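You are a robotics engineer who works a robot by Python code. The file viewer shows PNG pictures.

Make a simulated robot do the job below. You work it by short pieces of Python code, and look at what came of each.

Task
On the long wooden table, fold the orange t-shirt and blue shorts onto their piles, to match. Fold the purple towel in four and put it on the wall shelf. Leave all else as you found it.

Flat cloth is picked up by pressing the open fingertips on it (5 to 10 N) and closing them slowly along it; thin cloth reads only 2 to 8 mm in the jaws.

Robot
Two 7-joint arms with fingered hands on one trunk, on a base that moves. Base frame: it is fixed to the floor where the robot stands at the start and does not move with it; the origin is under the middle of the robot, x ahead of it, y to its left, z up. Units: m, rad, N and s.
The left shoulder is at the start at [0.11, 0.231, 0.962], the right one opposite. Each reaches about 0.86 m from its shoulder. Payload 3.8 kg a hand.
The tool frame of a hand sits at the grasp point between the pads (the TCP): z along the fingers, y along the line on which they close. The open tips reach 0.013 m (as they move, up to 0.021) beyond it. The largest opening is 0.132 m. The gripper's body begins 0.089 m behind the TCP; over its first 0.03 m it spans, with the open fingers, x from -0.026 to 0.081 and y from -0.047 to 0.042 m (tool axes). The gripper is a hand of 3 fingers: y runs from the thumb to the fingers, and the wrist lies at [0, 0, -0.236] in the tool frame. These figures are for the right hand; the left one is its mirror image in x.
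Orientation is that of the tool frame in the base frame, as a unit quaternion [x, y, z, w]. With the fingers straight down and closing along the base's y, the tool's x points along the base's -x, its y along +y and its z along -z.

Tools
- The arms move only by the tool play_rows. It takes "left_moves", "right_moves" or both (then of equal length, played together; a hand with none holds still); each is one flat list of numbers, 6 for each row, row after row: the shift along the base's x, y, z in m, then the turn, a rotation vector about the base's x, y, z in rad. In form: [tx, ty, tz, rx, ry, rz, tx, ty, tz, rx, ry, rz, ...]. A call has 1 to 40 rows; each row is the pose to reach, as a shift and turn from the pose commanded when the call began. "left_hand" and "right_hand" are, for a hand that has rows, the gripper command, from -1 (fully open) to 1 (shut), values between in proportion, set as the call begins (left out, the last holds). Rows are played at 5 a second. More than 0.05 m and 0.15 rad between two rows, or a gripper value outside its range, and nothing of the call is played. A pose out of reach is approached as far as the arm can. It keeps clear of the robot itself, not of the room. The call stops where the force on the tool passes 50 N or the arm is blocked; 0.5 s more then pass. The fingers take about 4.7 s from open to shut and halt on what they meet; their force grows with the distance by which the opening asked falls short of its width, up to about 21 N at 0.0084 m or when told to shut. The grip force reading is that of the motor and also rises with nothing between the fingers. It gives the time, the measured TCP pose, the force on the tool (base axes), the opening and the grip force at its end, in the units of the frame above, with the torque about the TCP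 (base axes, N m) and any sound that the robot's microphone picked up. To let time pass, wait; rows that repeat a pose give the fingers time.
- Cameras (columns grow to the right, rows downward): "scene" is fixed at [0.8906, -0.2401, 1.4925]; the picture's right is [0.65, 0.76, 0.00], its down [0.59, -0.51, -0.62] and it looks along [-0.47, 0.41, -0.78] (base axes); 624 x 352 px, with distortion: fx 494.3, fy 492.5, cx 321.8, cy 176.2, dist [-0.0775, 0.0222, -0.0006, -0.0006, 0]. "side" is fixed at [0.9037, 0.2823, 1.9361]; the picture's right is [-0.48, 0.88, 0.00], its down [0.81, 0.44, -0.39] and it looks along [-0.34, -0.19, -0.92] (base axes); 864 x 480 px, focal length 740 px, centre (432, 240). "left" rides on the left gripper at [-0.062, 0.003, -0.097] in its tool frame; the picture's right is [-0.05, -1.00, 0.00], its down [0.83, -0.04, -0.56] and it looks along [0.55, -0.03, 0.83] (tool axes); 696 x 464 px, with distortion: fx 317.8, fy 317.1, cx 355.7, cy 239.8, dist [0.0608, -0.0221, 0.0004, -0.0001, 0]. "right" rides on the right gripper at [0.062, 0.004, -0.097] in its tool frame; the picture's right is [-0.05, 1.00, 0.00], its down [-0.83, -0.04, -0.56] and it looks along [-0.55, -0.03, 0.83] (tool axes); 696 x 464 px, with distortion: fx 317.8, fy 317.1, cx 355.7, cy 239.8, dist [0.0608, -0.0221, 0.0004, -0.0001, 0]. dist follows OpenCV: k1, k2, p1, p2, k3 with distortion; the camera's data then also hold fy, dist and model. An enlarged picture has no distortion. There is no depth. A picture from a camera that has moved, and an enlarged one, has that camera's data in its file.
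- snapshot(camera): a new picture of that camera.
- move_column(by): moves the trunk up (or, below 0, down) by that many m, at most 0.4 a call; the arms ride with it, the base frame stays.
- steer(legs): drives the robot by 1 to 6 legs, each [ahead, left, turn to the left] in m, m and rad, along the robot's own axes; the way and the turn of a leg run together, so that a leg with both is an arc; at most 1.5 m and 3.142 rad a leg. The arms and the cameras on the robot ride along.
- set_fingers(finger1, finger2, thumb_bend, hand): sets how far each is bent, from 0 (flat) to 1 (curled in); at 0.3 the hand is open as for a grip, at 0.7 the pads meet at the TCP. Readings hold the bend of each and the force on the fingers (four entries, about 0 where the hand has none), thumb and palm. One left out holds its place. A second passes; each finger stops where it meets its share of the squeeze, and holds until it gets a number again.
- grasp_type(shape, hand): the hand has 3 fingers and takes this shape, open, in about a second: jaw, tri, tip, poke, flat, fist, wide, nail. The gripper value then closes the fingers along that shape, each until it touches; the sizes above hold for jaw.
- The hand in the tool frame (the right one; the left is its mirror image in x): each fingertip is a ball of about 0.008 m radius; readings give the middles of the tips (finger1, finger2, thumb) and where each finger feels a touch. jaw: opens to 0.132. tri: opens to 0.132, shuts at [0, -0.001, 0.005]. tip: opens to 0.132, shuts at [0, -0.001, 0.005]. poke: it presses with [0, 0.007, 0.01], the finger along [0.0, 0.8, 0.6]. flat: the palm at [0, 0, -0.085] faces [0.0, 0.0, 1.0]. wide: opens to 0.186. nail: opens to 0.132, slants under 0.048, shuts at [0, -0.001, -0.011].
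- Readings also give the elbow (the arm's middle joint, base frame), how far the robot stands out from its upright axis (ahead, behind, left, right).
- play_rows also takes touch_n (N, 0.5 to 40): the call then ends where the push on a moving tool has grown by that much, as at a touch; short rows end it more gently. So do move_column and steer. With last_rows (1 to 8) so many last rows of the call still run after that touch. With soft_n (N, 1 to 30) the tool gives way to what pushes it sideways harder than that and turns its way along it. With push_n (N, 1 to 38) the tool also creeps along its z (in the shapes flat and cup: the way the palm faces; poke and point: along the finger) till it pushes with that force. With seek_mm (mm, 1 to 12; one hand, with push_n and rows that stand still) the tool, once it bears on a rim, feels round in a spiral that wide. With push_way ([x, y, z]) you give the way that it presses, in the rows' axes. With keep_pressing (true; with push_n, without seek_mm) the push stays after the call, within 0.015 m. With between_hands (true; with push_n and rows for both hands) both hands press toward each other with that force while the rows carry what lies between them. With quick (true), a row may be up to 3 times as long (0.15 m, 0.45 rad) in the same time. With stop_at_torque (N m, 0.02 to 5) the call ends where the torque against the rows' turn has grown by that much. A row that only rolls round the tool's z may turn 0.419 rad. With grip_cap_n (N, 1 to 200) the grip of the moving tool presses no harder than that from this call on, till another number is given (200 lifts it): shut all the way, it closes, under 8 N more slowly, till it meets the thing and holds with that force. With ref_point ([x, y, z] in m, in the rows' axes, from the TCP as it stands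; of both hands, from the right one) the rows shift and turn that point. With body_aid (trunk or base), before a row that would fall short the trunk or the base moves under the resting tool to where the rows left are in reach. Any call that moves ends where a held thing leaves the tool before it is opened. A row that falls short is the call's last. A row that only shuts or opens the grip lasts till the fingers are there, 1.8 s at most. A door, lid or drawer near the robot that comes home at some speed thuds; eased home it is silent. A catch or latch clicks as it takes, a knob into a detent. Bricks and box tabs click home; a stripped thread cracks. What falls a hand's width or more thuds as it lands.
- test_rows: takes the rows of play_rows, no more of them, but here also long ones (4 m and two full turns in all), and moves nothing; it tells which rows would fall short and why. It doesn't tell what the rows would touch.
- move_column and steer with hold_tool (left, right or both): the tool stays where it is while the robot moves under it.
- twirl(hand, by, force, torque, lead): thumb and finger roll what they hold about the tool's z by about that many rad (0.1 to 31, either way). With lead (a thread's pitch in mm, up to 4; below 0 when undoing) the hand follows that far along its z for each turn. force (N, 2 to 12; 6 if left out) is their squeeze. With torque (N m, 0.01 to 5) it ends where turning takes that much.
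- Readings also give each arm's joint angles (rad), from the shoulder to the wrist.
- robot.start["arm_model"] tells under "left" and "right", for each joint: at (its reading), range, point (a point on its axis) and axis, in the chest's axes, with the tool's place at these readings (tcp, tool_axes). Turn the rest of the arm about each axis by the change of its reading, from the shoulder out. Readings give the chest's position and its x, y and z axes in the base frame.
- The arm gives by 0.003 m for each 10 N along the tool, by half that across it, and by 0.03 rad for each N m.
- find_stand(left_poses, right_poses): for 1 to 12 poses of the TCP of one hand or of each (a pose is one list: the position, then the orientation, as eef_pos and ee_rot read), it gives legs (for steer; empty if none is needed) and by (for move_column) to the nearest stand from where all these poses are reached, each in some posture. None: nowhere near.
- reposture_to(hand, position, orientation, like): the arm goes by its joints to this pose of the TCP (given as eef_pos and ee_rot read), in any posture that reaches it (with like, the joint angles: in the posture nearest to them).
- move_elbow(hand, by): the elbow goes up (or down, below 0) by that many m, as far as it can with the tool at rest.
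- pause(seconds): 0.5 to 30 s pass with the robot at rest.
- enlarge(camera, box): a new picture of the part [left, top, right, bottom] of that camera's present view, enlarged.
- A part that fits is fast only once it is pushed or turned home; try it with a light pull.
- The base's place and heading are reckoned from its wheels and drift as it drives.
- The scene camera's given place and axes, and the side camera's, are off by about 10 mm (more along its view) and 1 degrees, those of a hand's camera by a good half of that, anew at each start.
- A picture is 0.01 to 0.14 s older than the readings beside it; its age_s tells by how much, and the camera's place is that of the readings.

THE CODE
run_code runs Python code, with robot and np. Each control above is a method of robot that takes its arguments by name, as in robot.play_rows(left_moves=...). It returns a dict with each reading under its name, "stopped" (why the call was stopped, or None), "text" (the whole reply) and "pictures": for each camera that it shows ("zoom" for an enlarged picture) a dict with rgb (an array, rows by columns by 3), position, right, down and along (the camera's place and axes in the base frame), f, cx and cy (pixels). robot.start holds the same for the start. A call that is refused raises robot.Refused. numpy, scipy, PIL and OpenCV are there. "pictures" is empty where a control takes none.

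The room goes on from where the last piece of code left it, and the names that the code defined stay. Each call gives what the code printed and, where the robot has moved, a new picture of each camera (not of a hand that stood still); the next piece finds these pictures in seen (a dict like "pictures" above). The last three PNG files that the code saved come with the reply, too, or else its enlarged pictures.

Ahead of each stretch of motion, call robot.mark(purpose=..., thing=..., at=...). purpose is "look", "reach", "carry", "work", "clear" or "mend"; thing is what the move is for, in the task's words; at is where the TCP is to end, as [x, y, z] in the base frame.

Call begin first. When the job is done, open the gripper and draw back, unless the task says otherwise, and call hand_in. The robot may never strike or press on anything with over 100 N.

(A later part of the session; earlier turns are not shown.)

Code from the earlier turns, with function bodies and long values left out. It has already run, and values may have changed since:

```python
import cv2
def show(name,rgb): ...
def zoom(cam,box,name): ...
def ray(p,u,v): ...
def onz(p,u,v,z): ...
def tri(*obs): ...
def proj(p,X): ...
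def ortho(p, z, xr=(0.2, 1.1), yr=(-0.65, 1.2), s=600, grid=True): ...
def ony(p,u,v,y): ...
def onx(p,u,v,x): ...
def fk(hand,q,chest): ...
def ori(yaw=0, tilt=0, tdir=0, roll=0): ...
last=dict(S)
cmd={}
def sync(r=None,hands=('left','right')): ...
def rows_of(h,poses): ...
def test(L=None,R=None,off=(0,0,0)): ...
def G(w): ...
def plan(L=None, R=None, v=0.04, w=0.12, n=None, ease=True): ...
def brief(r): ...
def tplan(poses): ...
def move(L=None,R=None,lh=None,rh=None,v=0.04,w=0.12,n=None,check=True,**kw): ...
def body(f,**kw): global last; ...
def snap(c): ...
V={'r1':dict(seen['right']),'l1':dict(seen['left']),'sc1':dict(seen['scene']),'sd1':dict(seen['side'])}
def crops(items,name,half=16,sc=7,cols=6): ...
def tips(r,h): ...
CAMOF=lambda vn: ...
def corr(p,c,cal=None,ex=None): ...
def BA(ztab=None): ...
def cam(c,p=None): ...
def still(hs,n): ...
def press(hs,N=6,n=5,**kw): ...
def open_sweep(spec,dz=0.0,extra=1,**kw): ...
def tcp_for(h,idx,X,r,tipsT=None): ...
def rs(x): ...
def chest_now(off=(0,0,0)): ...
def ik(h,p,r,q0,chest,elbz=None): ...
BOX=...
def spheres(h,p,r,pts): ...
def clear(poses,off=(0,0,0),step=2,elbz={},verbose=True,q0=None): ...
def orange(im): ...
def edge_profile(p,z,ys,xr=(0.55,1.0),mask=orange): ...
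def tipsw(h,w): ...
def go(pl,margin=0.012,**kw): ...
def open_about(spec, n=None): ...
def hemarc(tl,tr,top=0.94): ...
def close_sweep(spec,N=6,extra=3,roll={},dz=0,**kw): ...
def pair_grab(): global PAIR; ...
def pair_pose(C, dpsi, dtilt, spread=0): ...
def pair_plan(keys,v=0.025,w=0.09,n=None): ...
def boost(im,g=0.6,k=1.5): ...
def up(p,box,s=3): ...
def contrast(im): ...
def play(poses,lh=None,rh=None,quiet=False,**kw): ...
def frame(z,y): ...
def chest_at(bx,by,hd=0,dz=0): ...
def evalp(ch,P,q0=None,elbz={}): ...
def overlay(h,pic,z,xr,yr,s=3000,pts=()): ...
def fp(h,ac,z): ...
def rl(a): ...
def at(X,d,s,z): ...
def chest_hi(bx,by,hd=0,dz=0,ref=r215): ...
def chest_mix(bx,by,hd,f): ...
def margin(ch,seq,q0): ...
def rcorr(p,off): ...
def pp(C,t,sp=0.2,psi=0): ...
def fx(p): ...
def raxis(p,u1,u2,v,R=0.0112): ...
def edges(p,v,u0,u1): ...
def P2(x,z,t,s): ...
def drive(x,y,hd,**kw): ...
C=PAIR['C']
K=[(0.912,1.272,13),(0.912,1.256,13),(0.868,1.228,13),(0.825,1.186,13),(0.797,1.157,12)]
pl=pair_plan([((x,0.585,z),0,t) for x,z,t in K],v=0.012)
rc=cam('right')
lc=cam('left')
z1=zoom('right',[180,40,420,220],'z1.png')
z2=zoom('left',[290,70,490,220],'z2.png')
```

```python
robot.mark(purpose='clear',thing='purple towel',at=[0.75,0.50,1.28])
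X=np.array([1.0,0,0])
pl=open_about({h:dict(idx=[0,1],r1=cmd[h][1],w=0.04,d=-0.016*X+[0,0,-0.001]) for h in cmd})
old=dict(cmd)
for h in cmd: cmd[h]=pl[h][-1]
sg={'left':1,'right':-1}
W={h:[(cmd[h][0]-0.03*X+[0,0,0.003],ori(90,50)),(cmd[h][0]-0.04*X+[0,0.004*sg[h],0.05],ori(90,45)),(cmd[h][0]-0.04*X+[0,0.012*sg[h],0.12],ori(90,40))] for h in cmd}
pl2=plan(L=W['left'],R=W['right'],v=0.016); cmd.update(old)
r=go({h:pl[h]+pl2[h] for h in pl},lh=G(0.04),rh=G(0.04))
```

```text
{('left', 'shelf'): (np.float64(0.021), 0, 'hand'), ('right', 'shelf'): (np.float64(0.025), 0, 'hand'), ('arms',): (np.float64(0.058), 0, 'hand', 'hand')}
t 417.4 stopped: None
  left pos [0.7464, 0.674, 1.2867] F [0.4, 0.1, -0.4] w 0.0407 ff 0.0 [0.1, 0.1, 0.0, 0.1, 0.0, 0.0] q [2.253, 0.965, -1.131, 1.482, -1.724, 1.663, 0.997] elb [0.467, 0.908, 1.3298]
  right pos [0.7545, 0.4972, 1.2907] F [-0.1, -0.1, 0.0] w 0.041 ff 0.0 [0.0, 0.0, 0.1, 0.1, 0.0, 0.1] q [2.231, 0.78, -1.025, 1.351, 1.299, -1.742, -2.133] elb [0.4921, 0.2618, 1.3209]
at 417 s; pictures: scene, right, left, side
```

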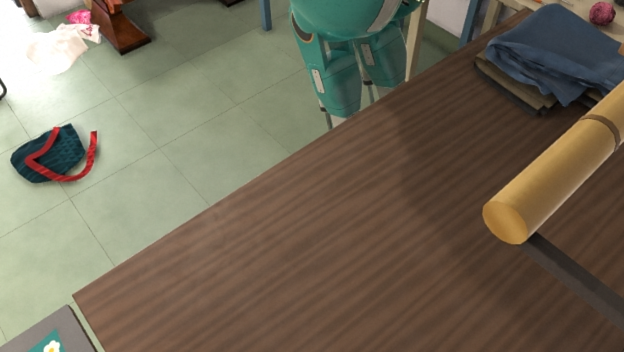

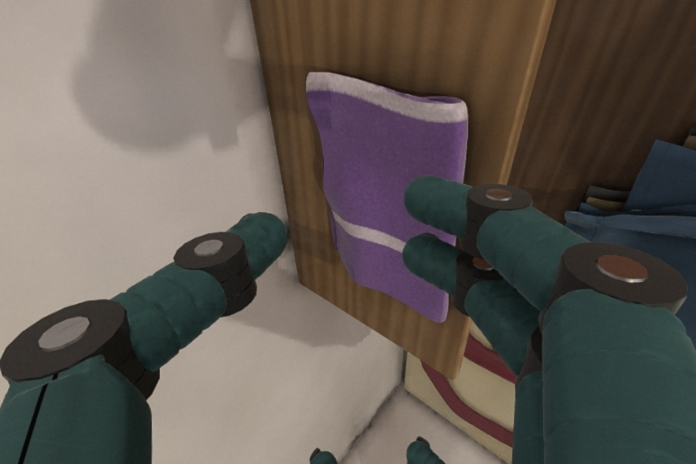

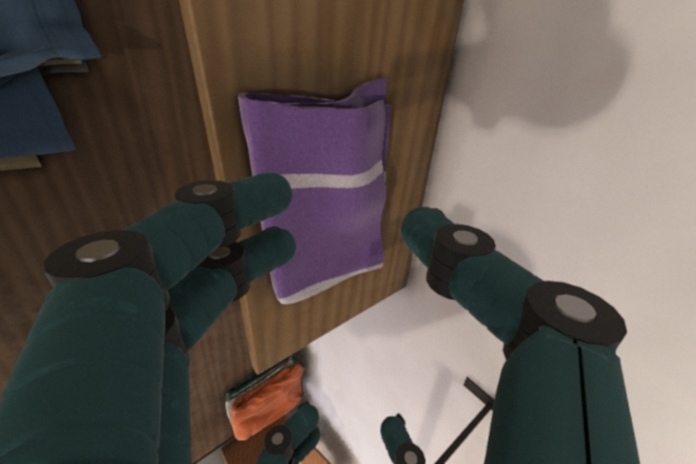

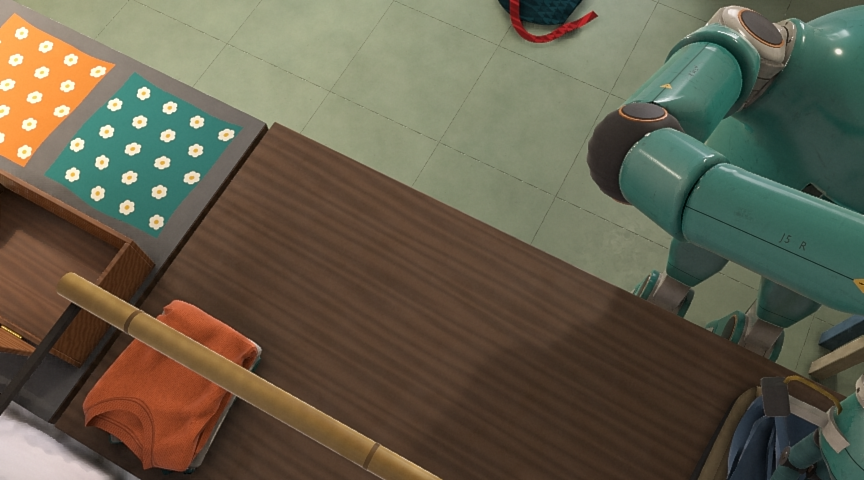

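```python
rc=cam('right'); lc=cam('left')
zl=corr(zoom('left',[200,50,440,320],'z1.png'),'left'); zl2=zoom('left',[225,60,405,130],'z2.png'); zr2=zoom('right',[295,55,480,150],'z3.png')
show('edges.png',np.hstack([boost(zl2['rgb']),boost(zr2['rgb'])]))
XR=(0.70,1.05);YR=(0.36,0.81)
show('map.png',np.hstack([boost(ortho(p,1.14,XR,YR,1500)) for p in (lc,rc)]))
rc2=rcorr(rc,[0,0.01,0])
for nm,a,b in [('nl',(240,96),(446,320)),('nr',(281,302),(466,101)),('fr',(382,265),(307,74))]: print(nm,tri((lc,*a),(rc2,*b)))
s1=snap('side'); s2=snap('scene')
show('cmp.png',np.vstack([np.hstack([V['sd0']['rgb'],s1['rgb']]),np.hstack([cv2.resize(V['sc0']['rgb'],(864,487)),cv2.resize(s2['rgb'],(864,487))])]))
```

```text
nl (array([0.7741, 0.6969, 1.1361]), [0.0002, 0.0002])
nr (array([0.7868, 0.4922, 1.1318]), [0.0002, 0.0002])
fr (array([0.9314, 0.4797, 1.1423]), [0.0012, 0.0012])
at 417 s; pictures: edges.png, map.png, cmp.png
```

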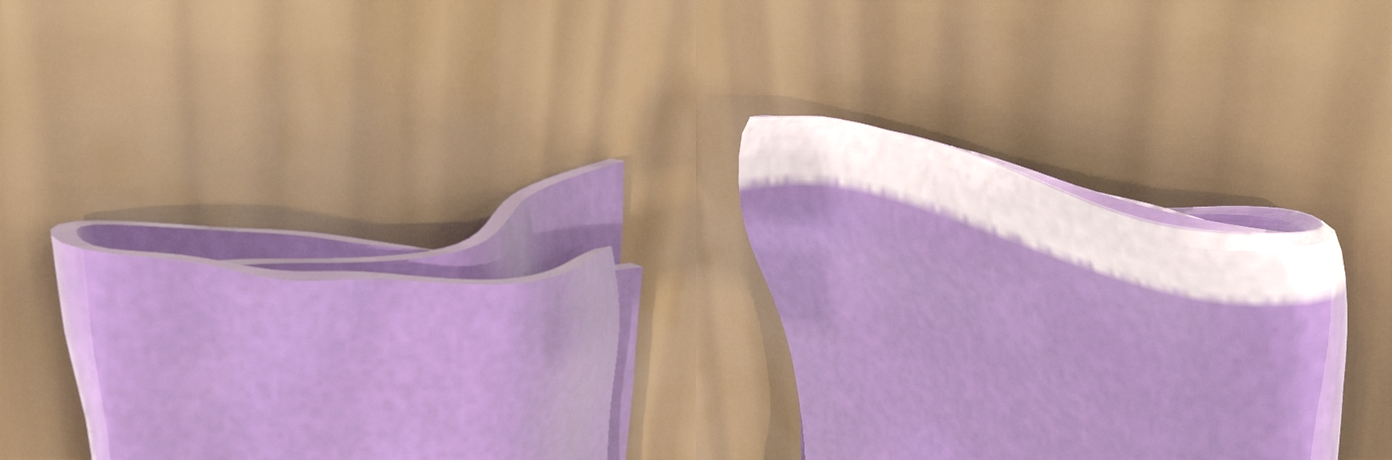

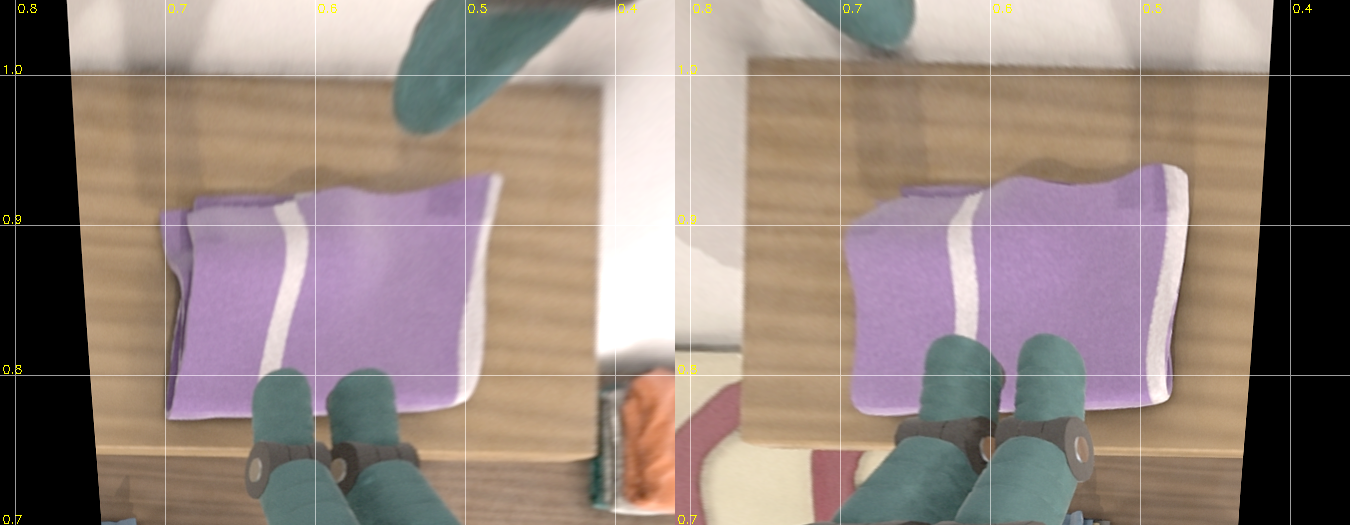

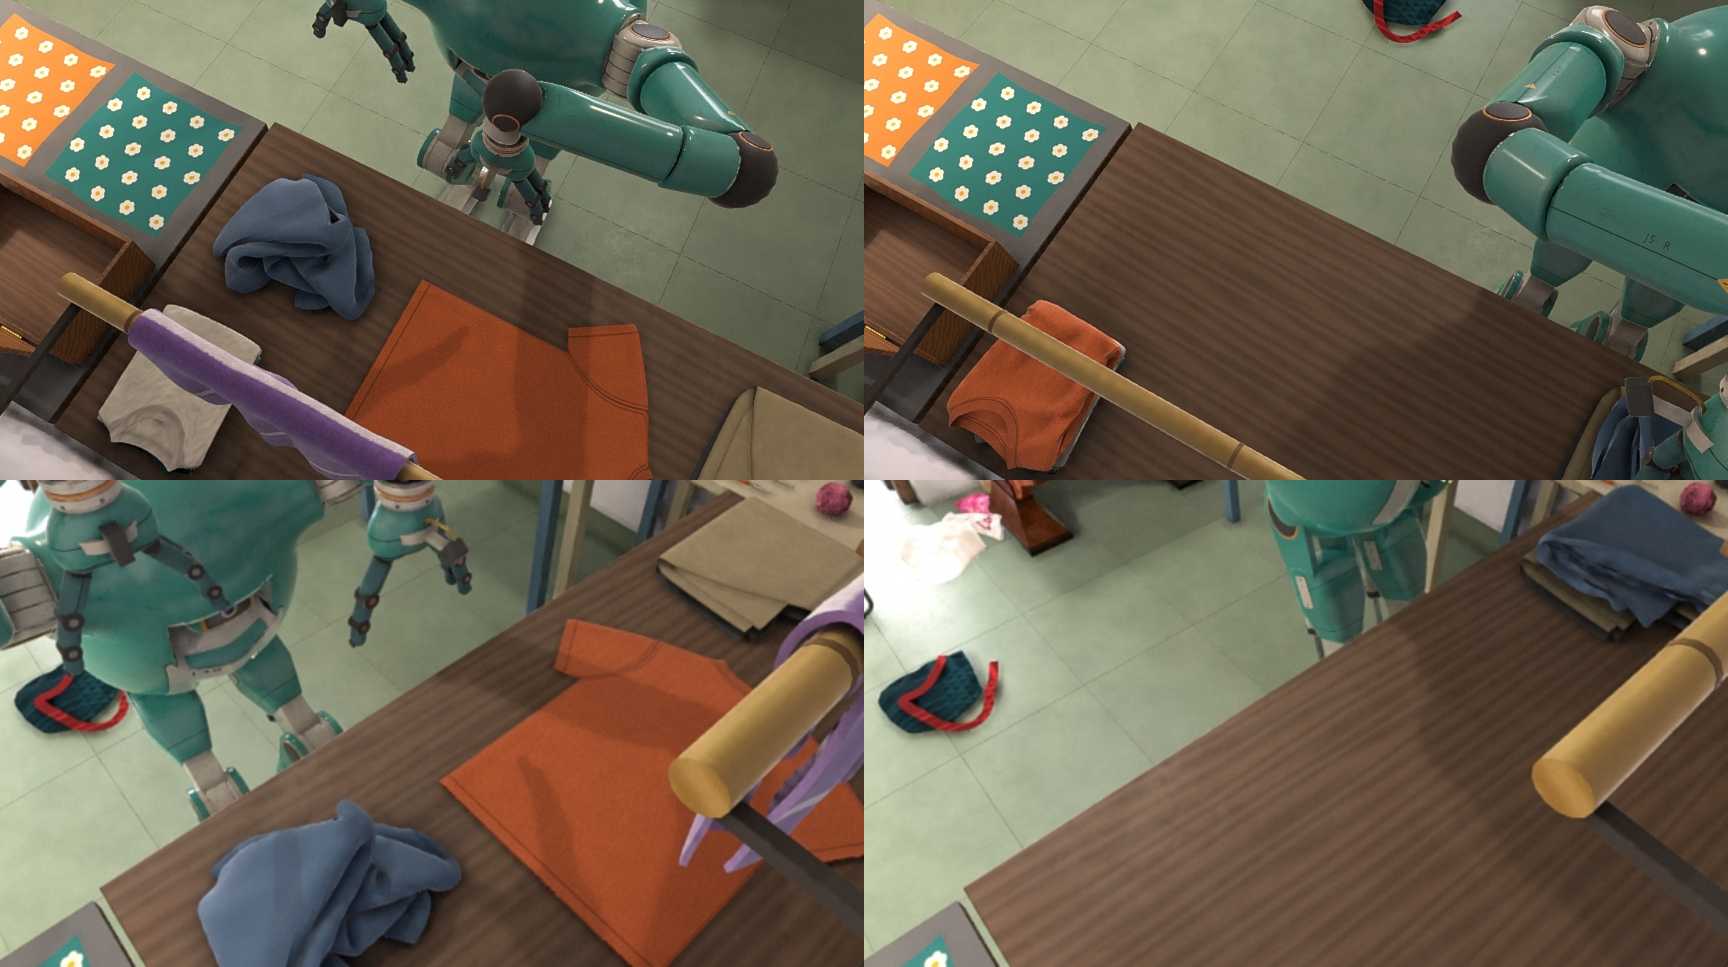

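```python
za=zoom('left',[310,65,420,200],'z1.png'); zb=zoom('right',[300,190,420,310],'z2.png')
show('corner.png',np.hstack([contrast(za['rgb']) if 0 else boost(za['rgb']),boost(zb['rgb'])]))
print([(nm,tri((lc,*a),(rc2,*b))) for nm,a,b in [('stripe far',(382,168),(331,218)),('top corner',(384,102),(354,283))]])
```

```text
[('stripe far', (array([0.9131, 0.6195, 1.1459]), [0.0032, 0.0032])), ('top corner', (array([0.8813, 0.6887, 1.1607]), [0.0044, 0.0044]))]
at 417 s; pictures: z1.png, z2.png, corner.png
```

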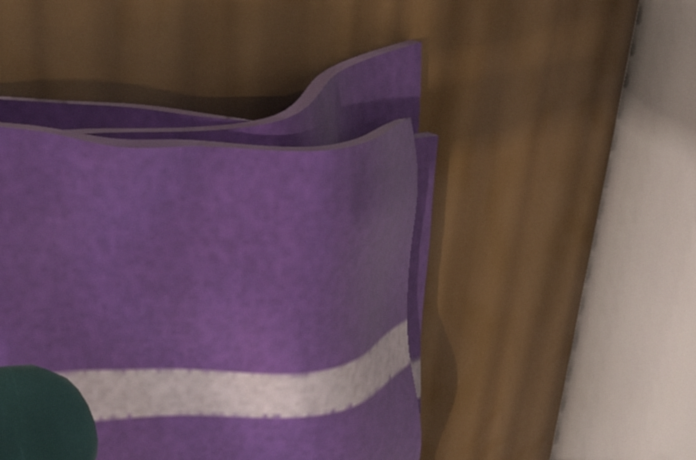

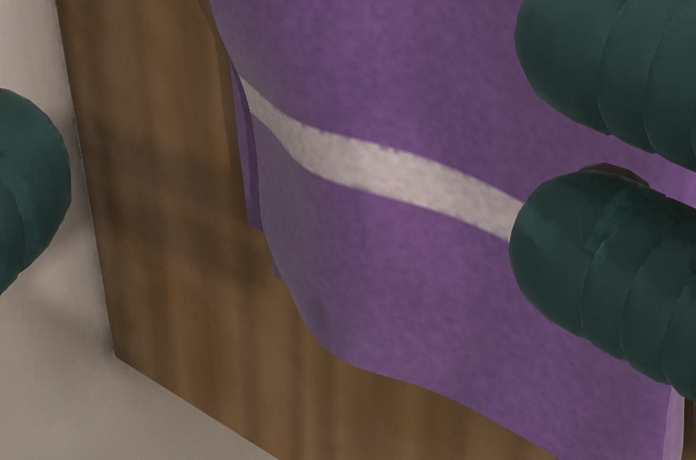

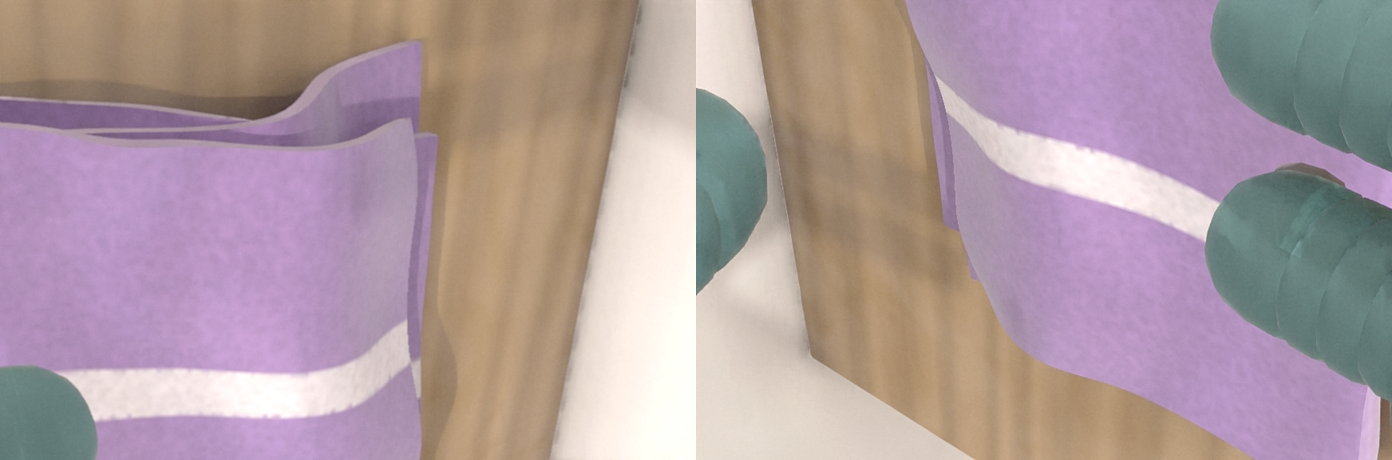

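```python
BOX['shelf']=([0.74,0.38,1.103],[1.02,0.797,1.127])
robot.mark(purpose='look',thing='purple towel',at=[0.83,0.86,1.175])
pl=plan(L=[((0.78,0.81,1.25),ori(90,52)),((0.83,0.865,1.175),ori(88,64,-2))],v=0.025)
r=go(pl,lh=G(0.07),margin=0.015)
lc=cam('left',snap('left')); uv=proj(lc,[[0.77,0.70,1.13],[0.93,0.69,1.13]]); print(uv)
u0,u1=uv[:,0].min()-25,uv[:,0].max()+25; v0=uv[:,1].mean()
z=zoom('left',[int(u0),int(max(0,v0-60)),int(u1),int(min(463,v0+60))],'z1.png'); show('z1.png',cv2.resize(np.rot90(boost(z['rgb']).astype(np.uint8)).copy(),None,fx=1.5,fy=1.5))
```

```text
{('left', 'shelf'): (np.float64(0.057), 12, 'hand')}
t 420.4 stopped: None
  left pos [0.83, 0.8664, 1.1749] F [0.3, 0.1, -0.7] w 0.0691 ff 0.1 [0.0, 0.1, 0.0, 0.0, 0.0, 0.0] q [1.751, 1.477, -1.175, 1.812, -2.169, 0.906, 0.99] elb [0.3849, 1.0569, 1.2368]
  right pos [0.7543, 0.497, 1.2902] F [-0.2, -0.3, -0.2] w 0.041 ff 0.1 [0.1, 0.0, 0.1, 0.0, 0.0, 0.1] q [2.231, 0.777, -1.026, 1.347, 1.299, -1.747, -2.131] elb [0.493, 0.263, 1.3219]
[[228.92125719 498.73327097]
 [351.73485154 317.46709752]]
at 420 s; pictures: scene, left, side, z1.png
```

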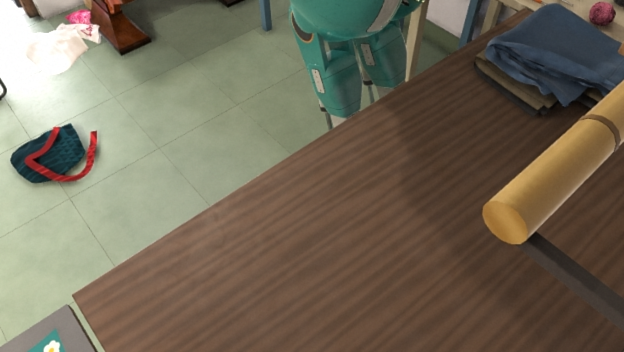

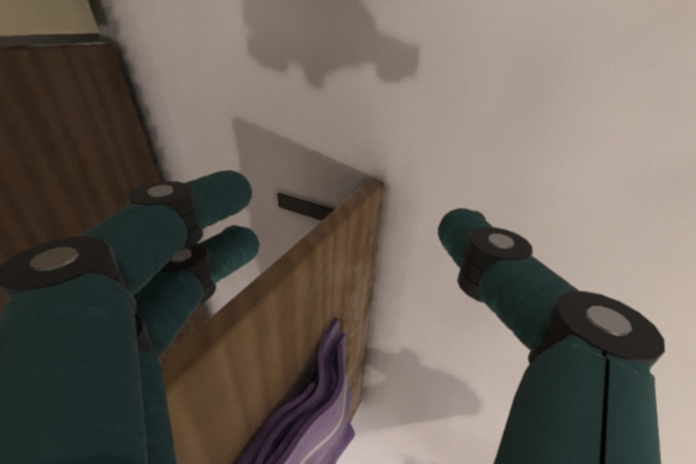

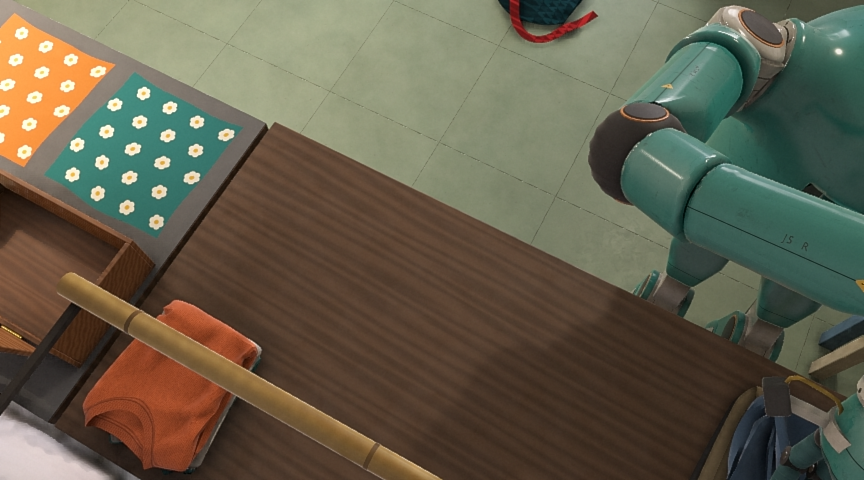

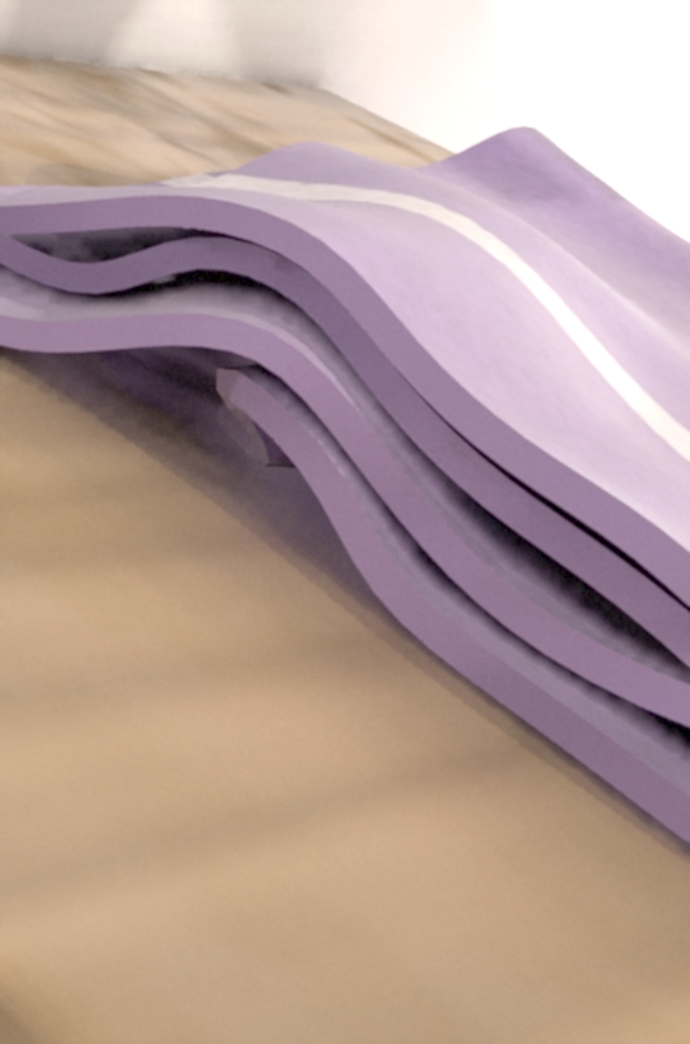

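```python
lc_top=corr(za,'left')
z=zoom('left',[265,305,385,420],'z1.png'); zc_=corr(z,'left')
im=boost(z['rgb']).astype(np.uint8); show('z1.png',cv2.resize(im,None,fx=2,fy=2,interpolation=cv2.INTER_CUBIC))
# side elevation on the plane y=0.685
xs=np.arange(0.76,0.95,1/6000); zs_=np.arange(1.18,1.11,-1/6000); XX,ZZ=np.meshgrid(xs,zs_)
zf=corr(zoom('left',[215,300,385,463],'z2.png'),'left')
uv=proj(zf,np.stack([XX.ravel(),np.full(XX.size,0.69),ZZ.ravel()],1)).reshape(*XX.shape,2).astype(np.float32)
el=np.ascontiguousarray(boost(cv2.remap(np.ascontiguousarray(zf['rgb']),uv[...,0],uv[...,1],cv2.INTER_CUBIC)).astype(np.uint8))
for x in np.arange(0.76,0.95,0.02): cv2.line(el,(int((x-0.76)*6000),0),(int((x-0.76)*6000),12),(255,0,0),1); cv2.putText(el,f'{x:.2f}',(int((x-0.76)*6000)+2,24),0,0.45,(255,0,0),1)
for zz in np.arange(1.12,1.18,0.01): cv2.line(el,(0,int((1.18-zz)*6000)),(12,int((1.18-zz)*6000)),(255,0,0),1); cv2.putText(el,f'{zz:.2f}',(14,int((1.18-zz)*6000)+4),0,0.45,(255,0,0),1)
show('elev.png',el)
```

```text
at 420 s; pictures: z1.png, z2.png, elev.png
```

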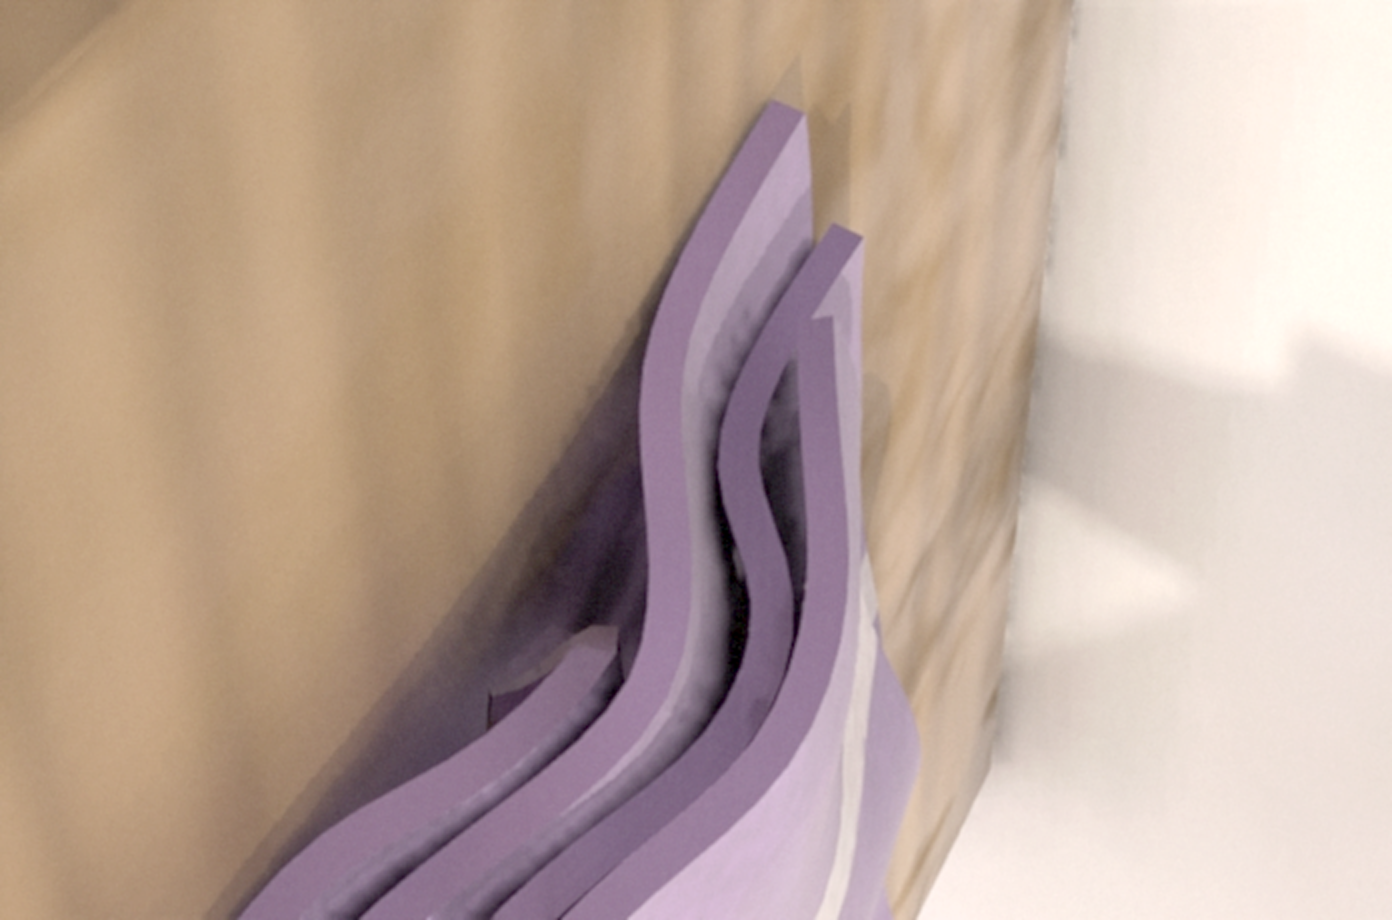

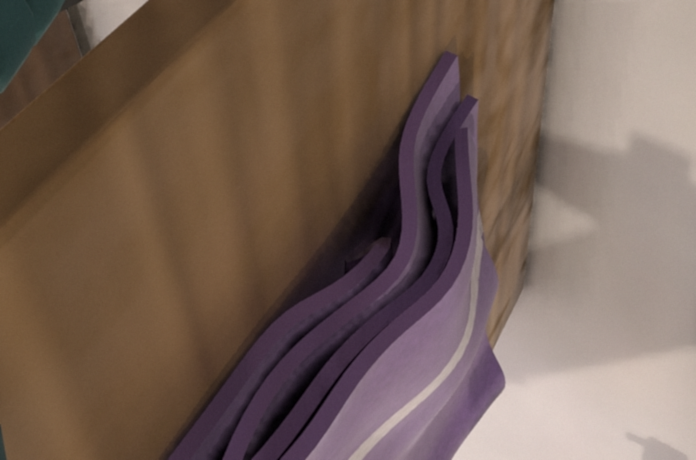

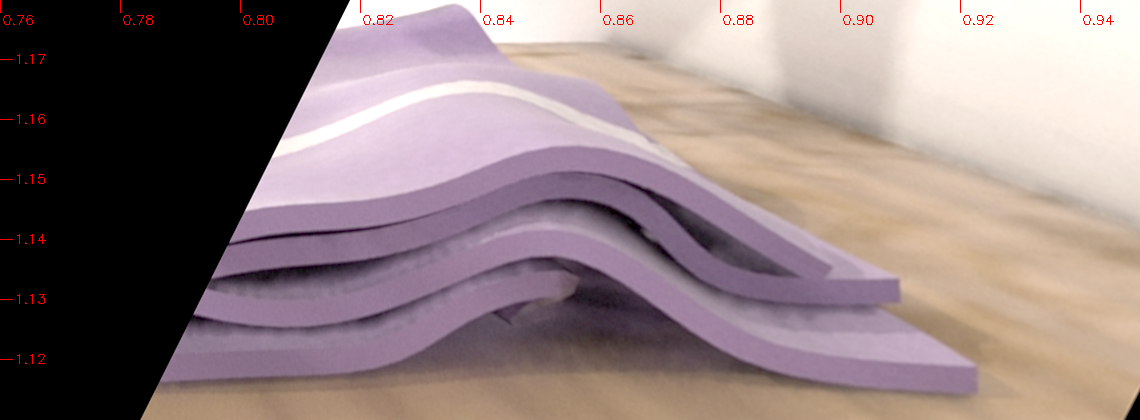

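```python
rD=ori(90,38)
robot.mark(purpose='mend',thing='purple towel',at=[0.80,0.657,1.175])
A=tcp_for('left',[0,1],[0.802,0.664,1.157],rD)
pl=plan(L=[((0.825,0.79,1.225),ori(90,52)),(A[0]+[0,0.015,0.03],rD),A],v=0.022)
r=go(pl,quiet=True)
r=press(['left'],3,5,push_way=[0,0,-1]); print(tips(last,'left').round(4))
V['m0']=cam('left',snap('left'))
p,rr=cmd['left']; d=np.array([-0.034,-0.008,0])
r=play({'left':[(p+d*min(1,(i+1)/9),rr) for i in range(10)]},push_n=3,push_way=[0,0,-1]); print(tips(last,'left').round(4))
V['m1']=cam('left',snap('left')); rc=cam('right',snap('right'))
show('cmp.png',np.hstack([boost(V['m0']['rgb']),boost(V['m1']['rgb']),boost(rc['rgb'])]))
```

```text
{('left', 'shelf'): (np.float64(0.058), 0, 'hand')}
t 425.0 stopped: None
  left pos [0.8319, 0.6654, 1.1799] F [0.1, 0.1, -0.7] w 0.0691 ff 0.1 [0.0, 0.1, 0.1, 0.0, 0.0, 0.1] q [2.075, 0.843, -1.216, 1.304, -1.838, 1.447, 0.93] elb [0.5019, 0.885, 1.2769]
  right pos [0.7543, 0.4971, 1.2902] F [0.0, -0.4, -0.4] w 0.041 ff 0.1 [0.0, 0.0, 0.1, 0.0, 0.0, 0.1] q [2.227, 0.777, -1.028, 1.347, 1.299, -1.745, -2.129] elb [0.4921, 0.263, 1.3221]
[[0.8018 0.6774 1.1494]
 [0.8017 0.6533 1.1492]
 [0.8687 0.6657 1.2042]]
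t 427.5 stopped: None
  left pos [0.7982, 0.6575, 1.1653] F [0.2, 0.1, -0.4] w 0.0691 ff 0.0 [0.0, 0.1, 0.0, 0.0, 0.1, 0.1] q [2.054, 0.895, -1.211, 1.494, -1.848, 1.477, 1.061] elb [0.4968, 0.902, 1.2739]
  right pos [0.7543, 0.4971, 1.2902] F [0.0, -0.4, -0.4] w 0.041 ff 0.0 [0.0, 0.0, 0.0, 0.1, 0.0, 0.1] q [2.227, 0.777, -1.028, 1.347, 1.299, -1.745, -2.129] elb [0.4921, 0.263, 1.3221]
[[0.7681 0.6695 1.1348]
 [0.768  0.6454 1.1346]
 [0.835  0.6578 1.1896]]
at 428 s; pictures: scene, left, side
```

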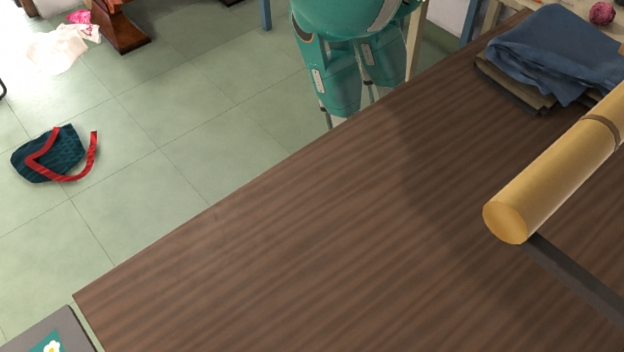

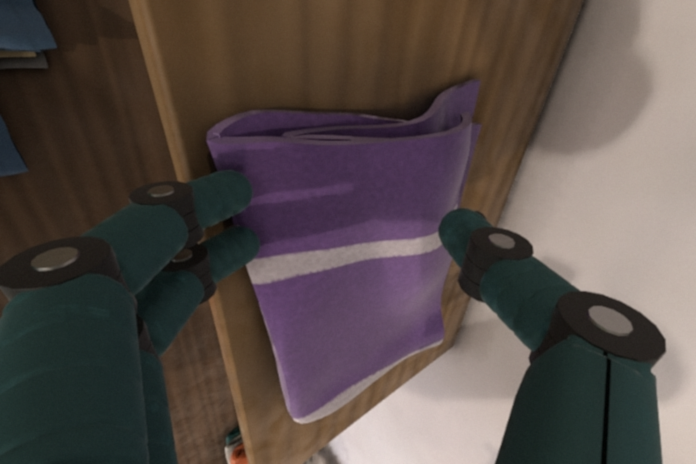

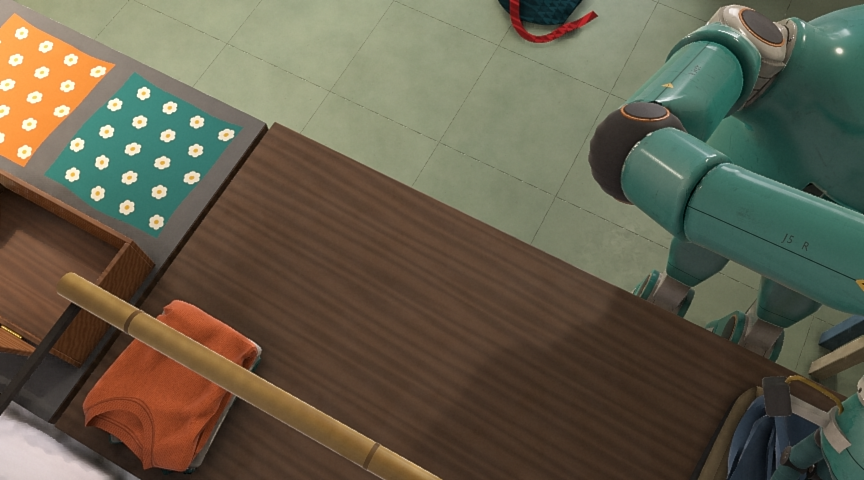

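```python
lc=cam('left'); XR=(0.72,0.96);YR=(0.46,0.75)
show('map1.png',np.hstack([overlay('left',p,1.135,XR,YR,2000) for p in (V['m0'],V['m1'],rcorr(rc,[0,0.01,0]))]))
z=zoom('left',[190,60,500,200],'z1.png'); show('z1.png',cv2.resize(boost(z['rgb']).astype(np.uint8),None,fx=1.8,fy=1.8,interpolation=cv2.INTER_CUBIC))
```

```text
at 428 s; pictures: map1.png, z1.png
```

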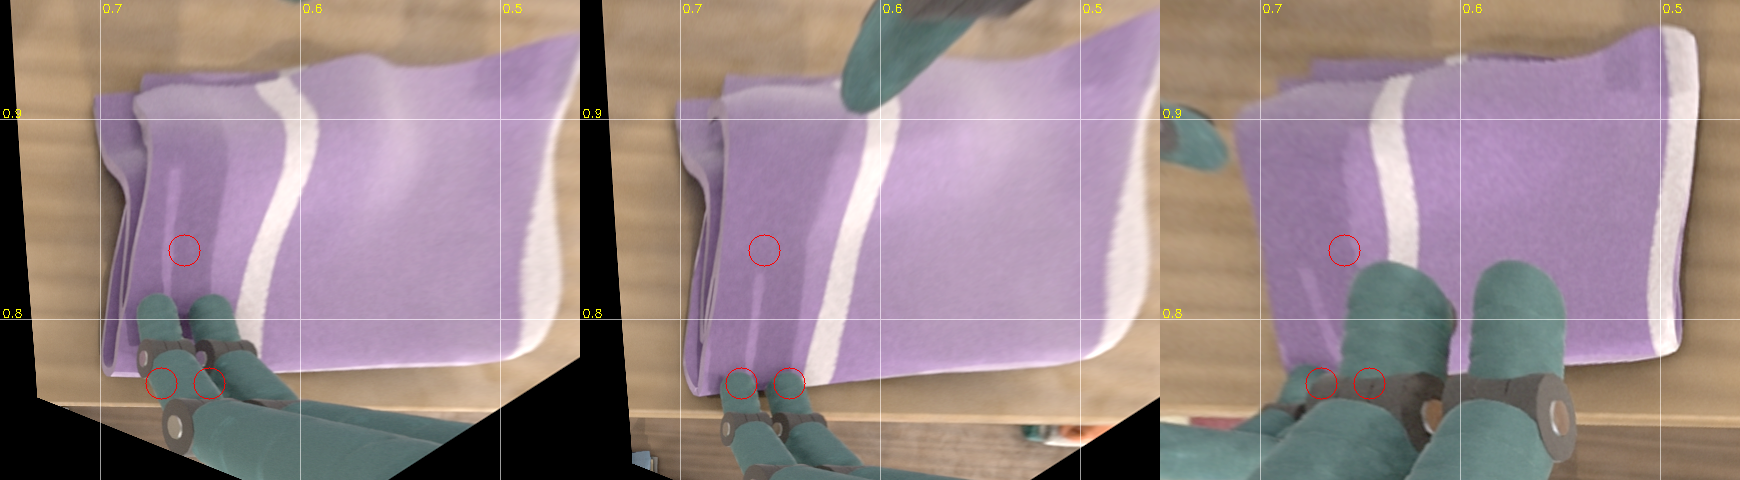

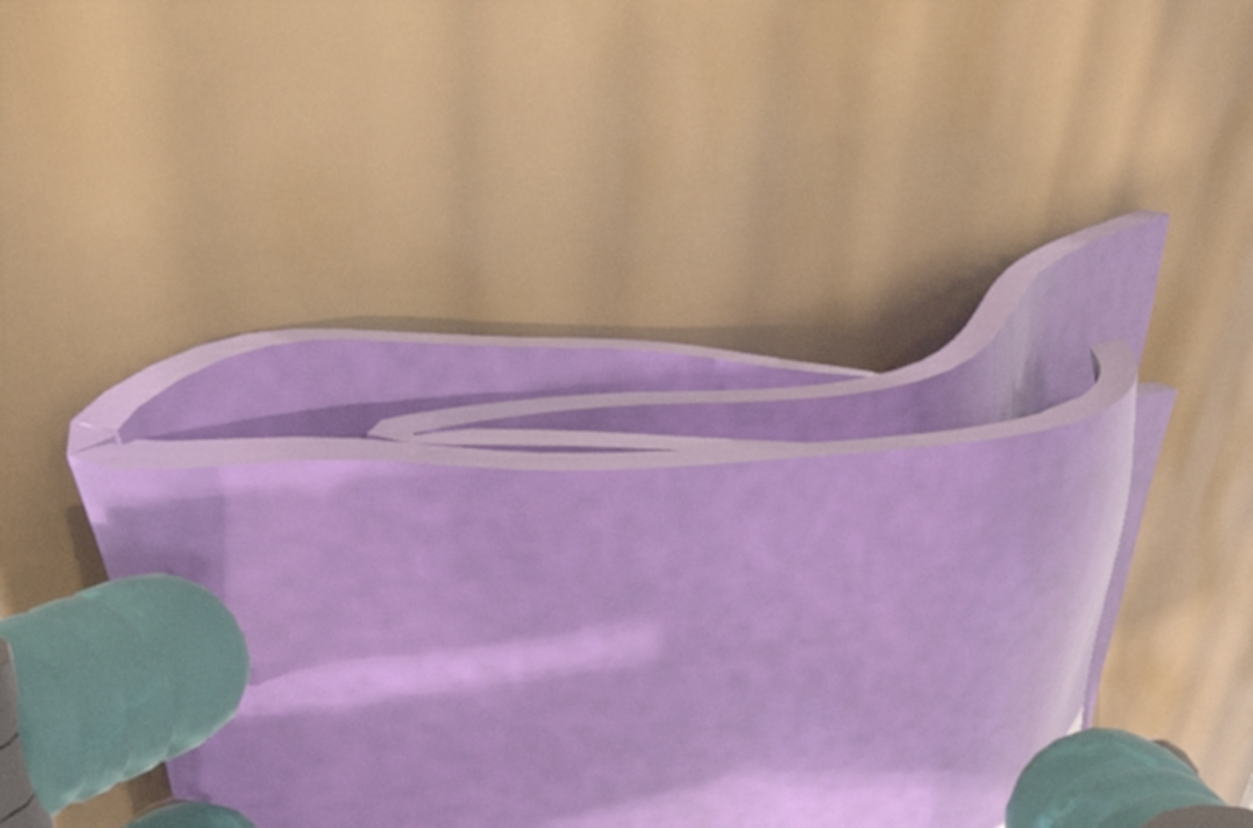

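```python
robot.mark(purpose='mend',thing='purple towel',at=[0.81,0.655,1.168])
W=[tcp_for('left',[0,1],X,rD) for X in ([0.762,0.659,1.152],[0.787,0.661,1.163],[0.811,0.662,1.158],[0.812,0.662,1.141])]
r=go(plan(L=W,v=0.014),quiet=True)
for k in range(3):
    r=press(['left'],3.5,5,push_way=[0,0,-1])
    if r['left_ft_force'][2]>2.0: break
print(tips(last,'left').round(4))
if r['left_ft_force'][2]>2.0:
    p,rr=cmd['left']; d=np.array([-0.036,-0.008,0])
    r=play({'left':[(p+d*min(1,(i+1)/9),rr) for i in range(10)]},push_n=3.5,push_way=[0,0,-1]); print(tips(last,'left').round(4))
V['m2']=cam('left',snap('left')); rc=cam('right',snap('right'))
show('map2.png',np.hstack([overlay('left',p,1.135,(0.70,0.96),YR,2000) for p in (V['m1'],V['m2'],rcorr(rc,[0,0.01,0]))]))
```

```text
{('left', 'shelf'): (np.float64(0.045), 0, 'hand')}
t 430.7 stopped: None
  left pos [0.842, 0.6624, 1.1711] F [1.3, 0.3, 3.1] w 0.0688 ff 0.0 [0.0, 0.0, 0.0, 0.1, 0.1, 0.1] q [2.063, 0.808, -1.216, 1.251, -1.85, 1.436, 0.906] elb [0.5069, 0.8759, 1.2721]
  right pos [0.7542, 0.4971, 1.2902] F [-0.1, -0.4, -0.4] w 0.041 ff 0.0 [0.1, 0.0, 0.0, 0.0, 0.1, 0.0] q [2.227, 0.777, -1.028, 1.347, 1.299, -1.745, -2.129] elb [0.4921, 0.263, 1.3221]
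[[0.8117 0.6745 1.1408]
 [0.8125 0.6499 1.1406]
 [0.8789 0.6626 1.1951]]
t 433.1 stopped: None
  left pos [0.8065, 0.6544, 1.1712] F [2.1, 0.8, 3.7] w 0.0698 ff 0.1 [0.1, 0.1, 0.0, 0.1, 0.0, 0.0] q [2.065, 0.864, -1.204, 1.428, -1.847, 1.487, 1.023] elb [0.5011, 0.892, 1.2752]
  right pos [0.7542, 0.4971, 1.2903] F [0.0, -0.5, -0.3] w 0.041 ff 0.0 [0.1, 0.0, 0.0, 0.0, 0.0, 0.0] q [2.227, 0.777, -1.028, 1.347, 1.299, -1.745, -2.129] elb [0.4921, 0.263, 1.3221]
[[0.7756 0.6668 1.1408]
 [0.7757 0.6423 1.1406]
 [0.8434 0.6546 1.1952]]
at 433 s; pictures: scene, left, side, map2.png
```

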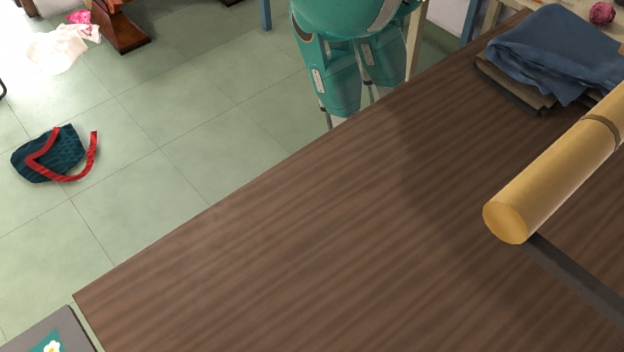

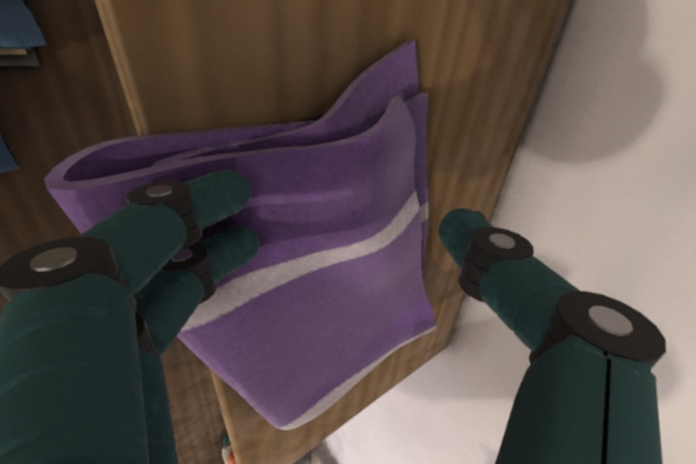

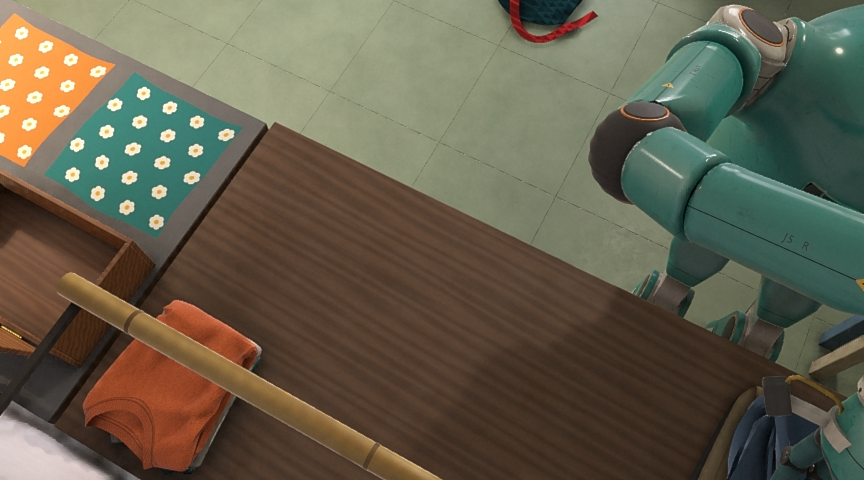

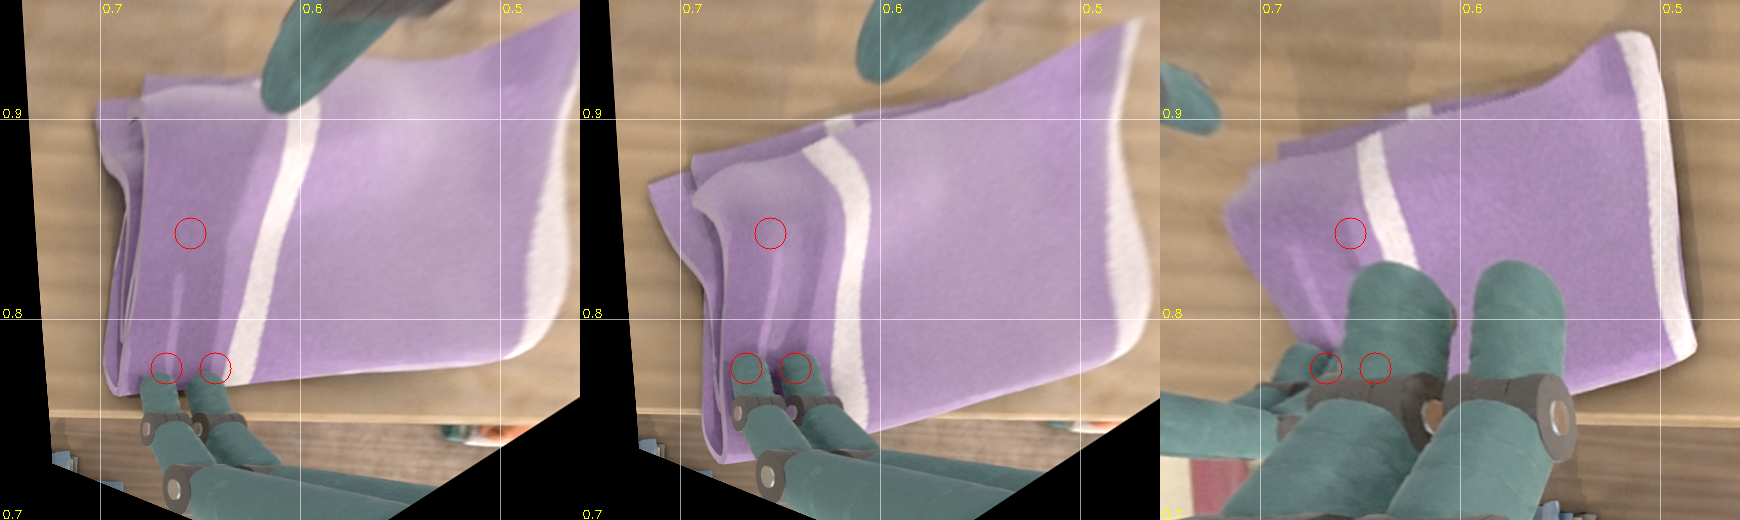

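```python
z=zoom('left',[240,30,450,170],'z1.png'); show('z1.png',cv2.resize(boost(z['rgb']).astype(np.uint8),None,fx=1.8,fy=1.8,interpolation=cv2.INTER_CUBIC))
z=zoom('right',[290,170,470,330],'z2.png'); show('z2.png',boost(z['rgb']))
print(last['left_ft_force'])
```

```text
[2.1, 0.8, 3.7]
at 433 s; pictures: z1.png, z2.png
```

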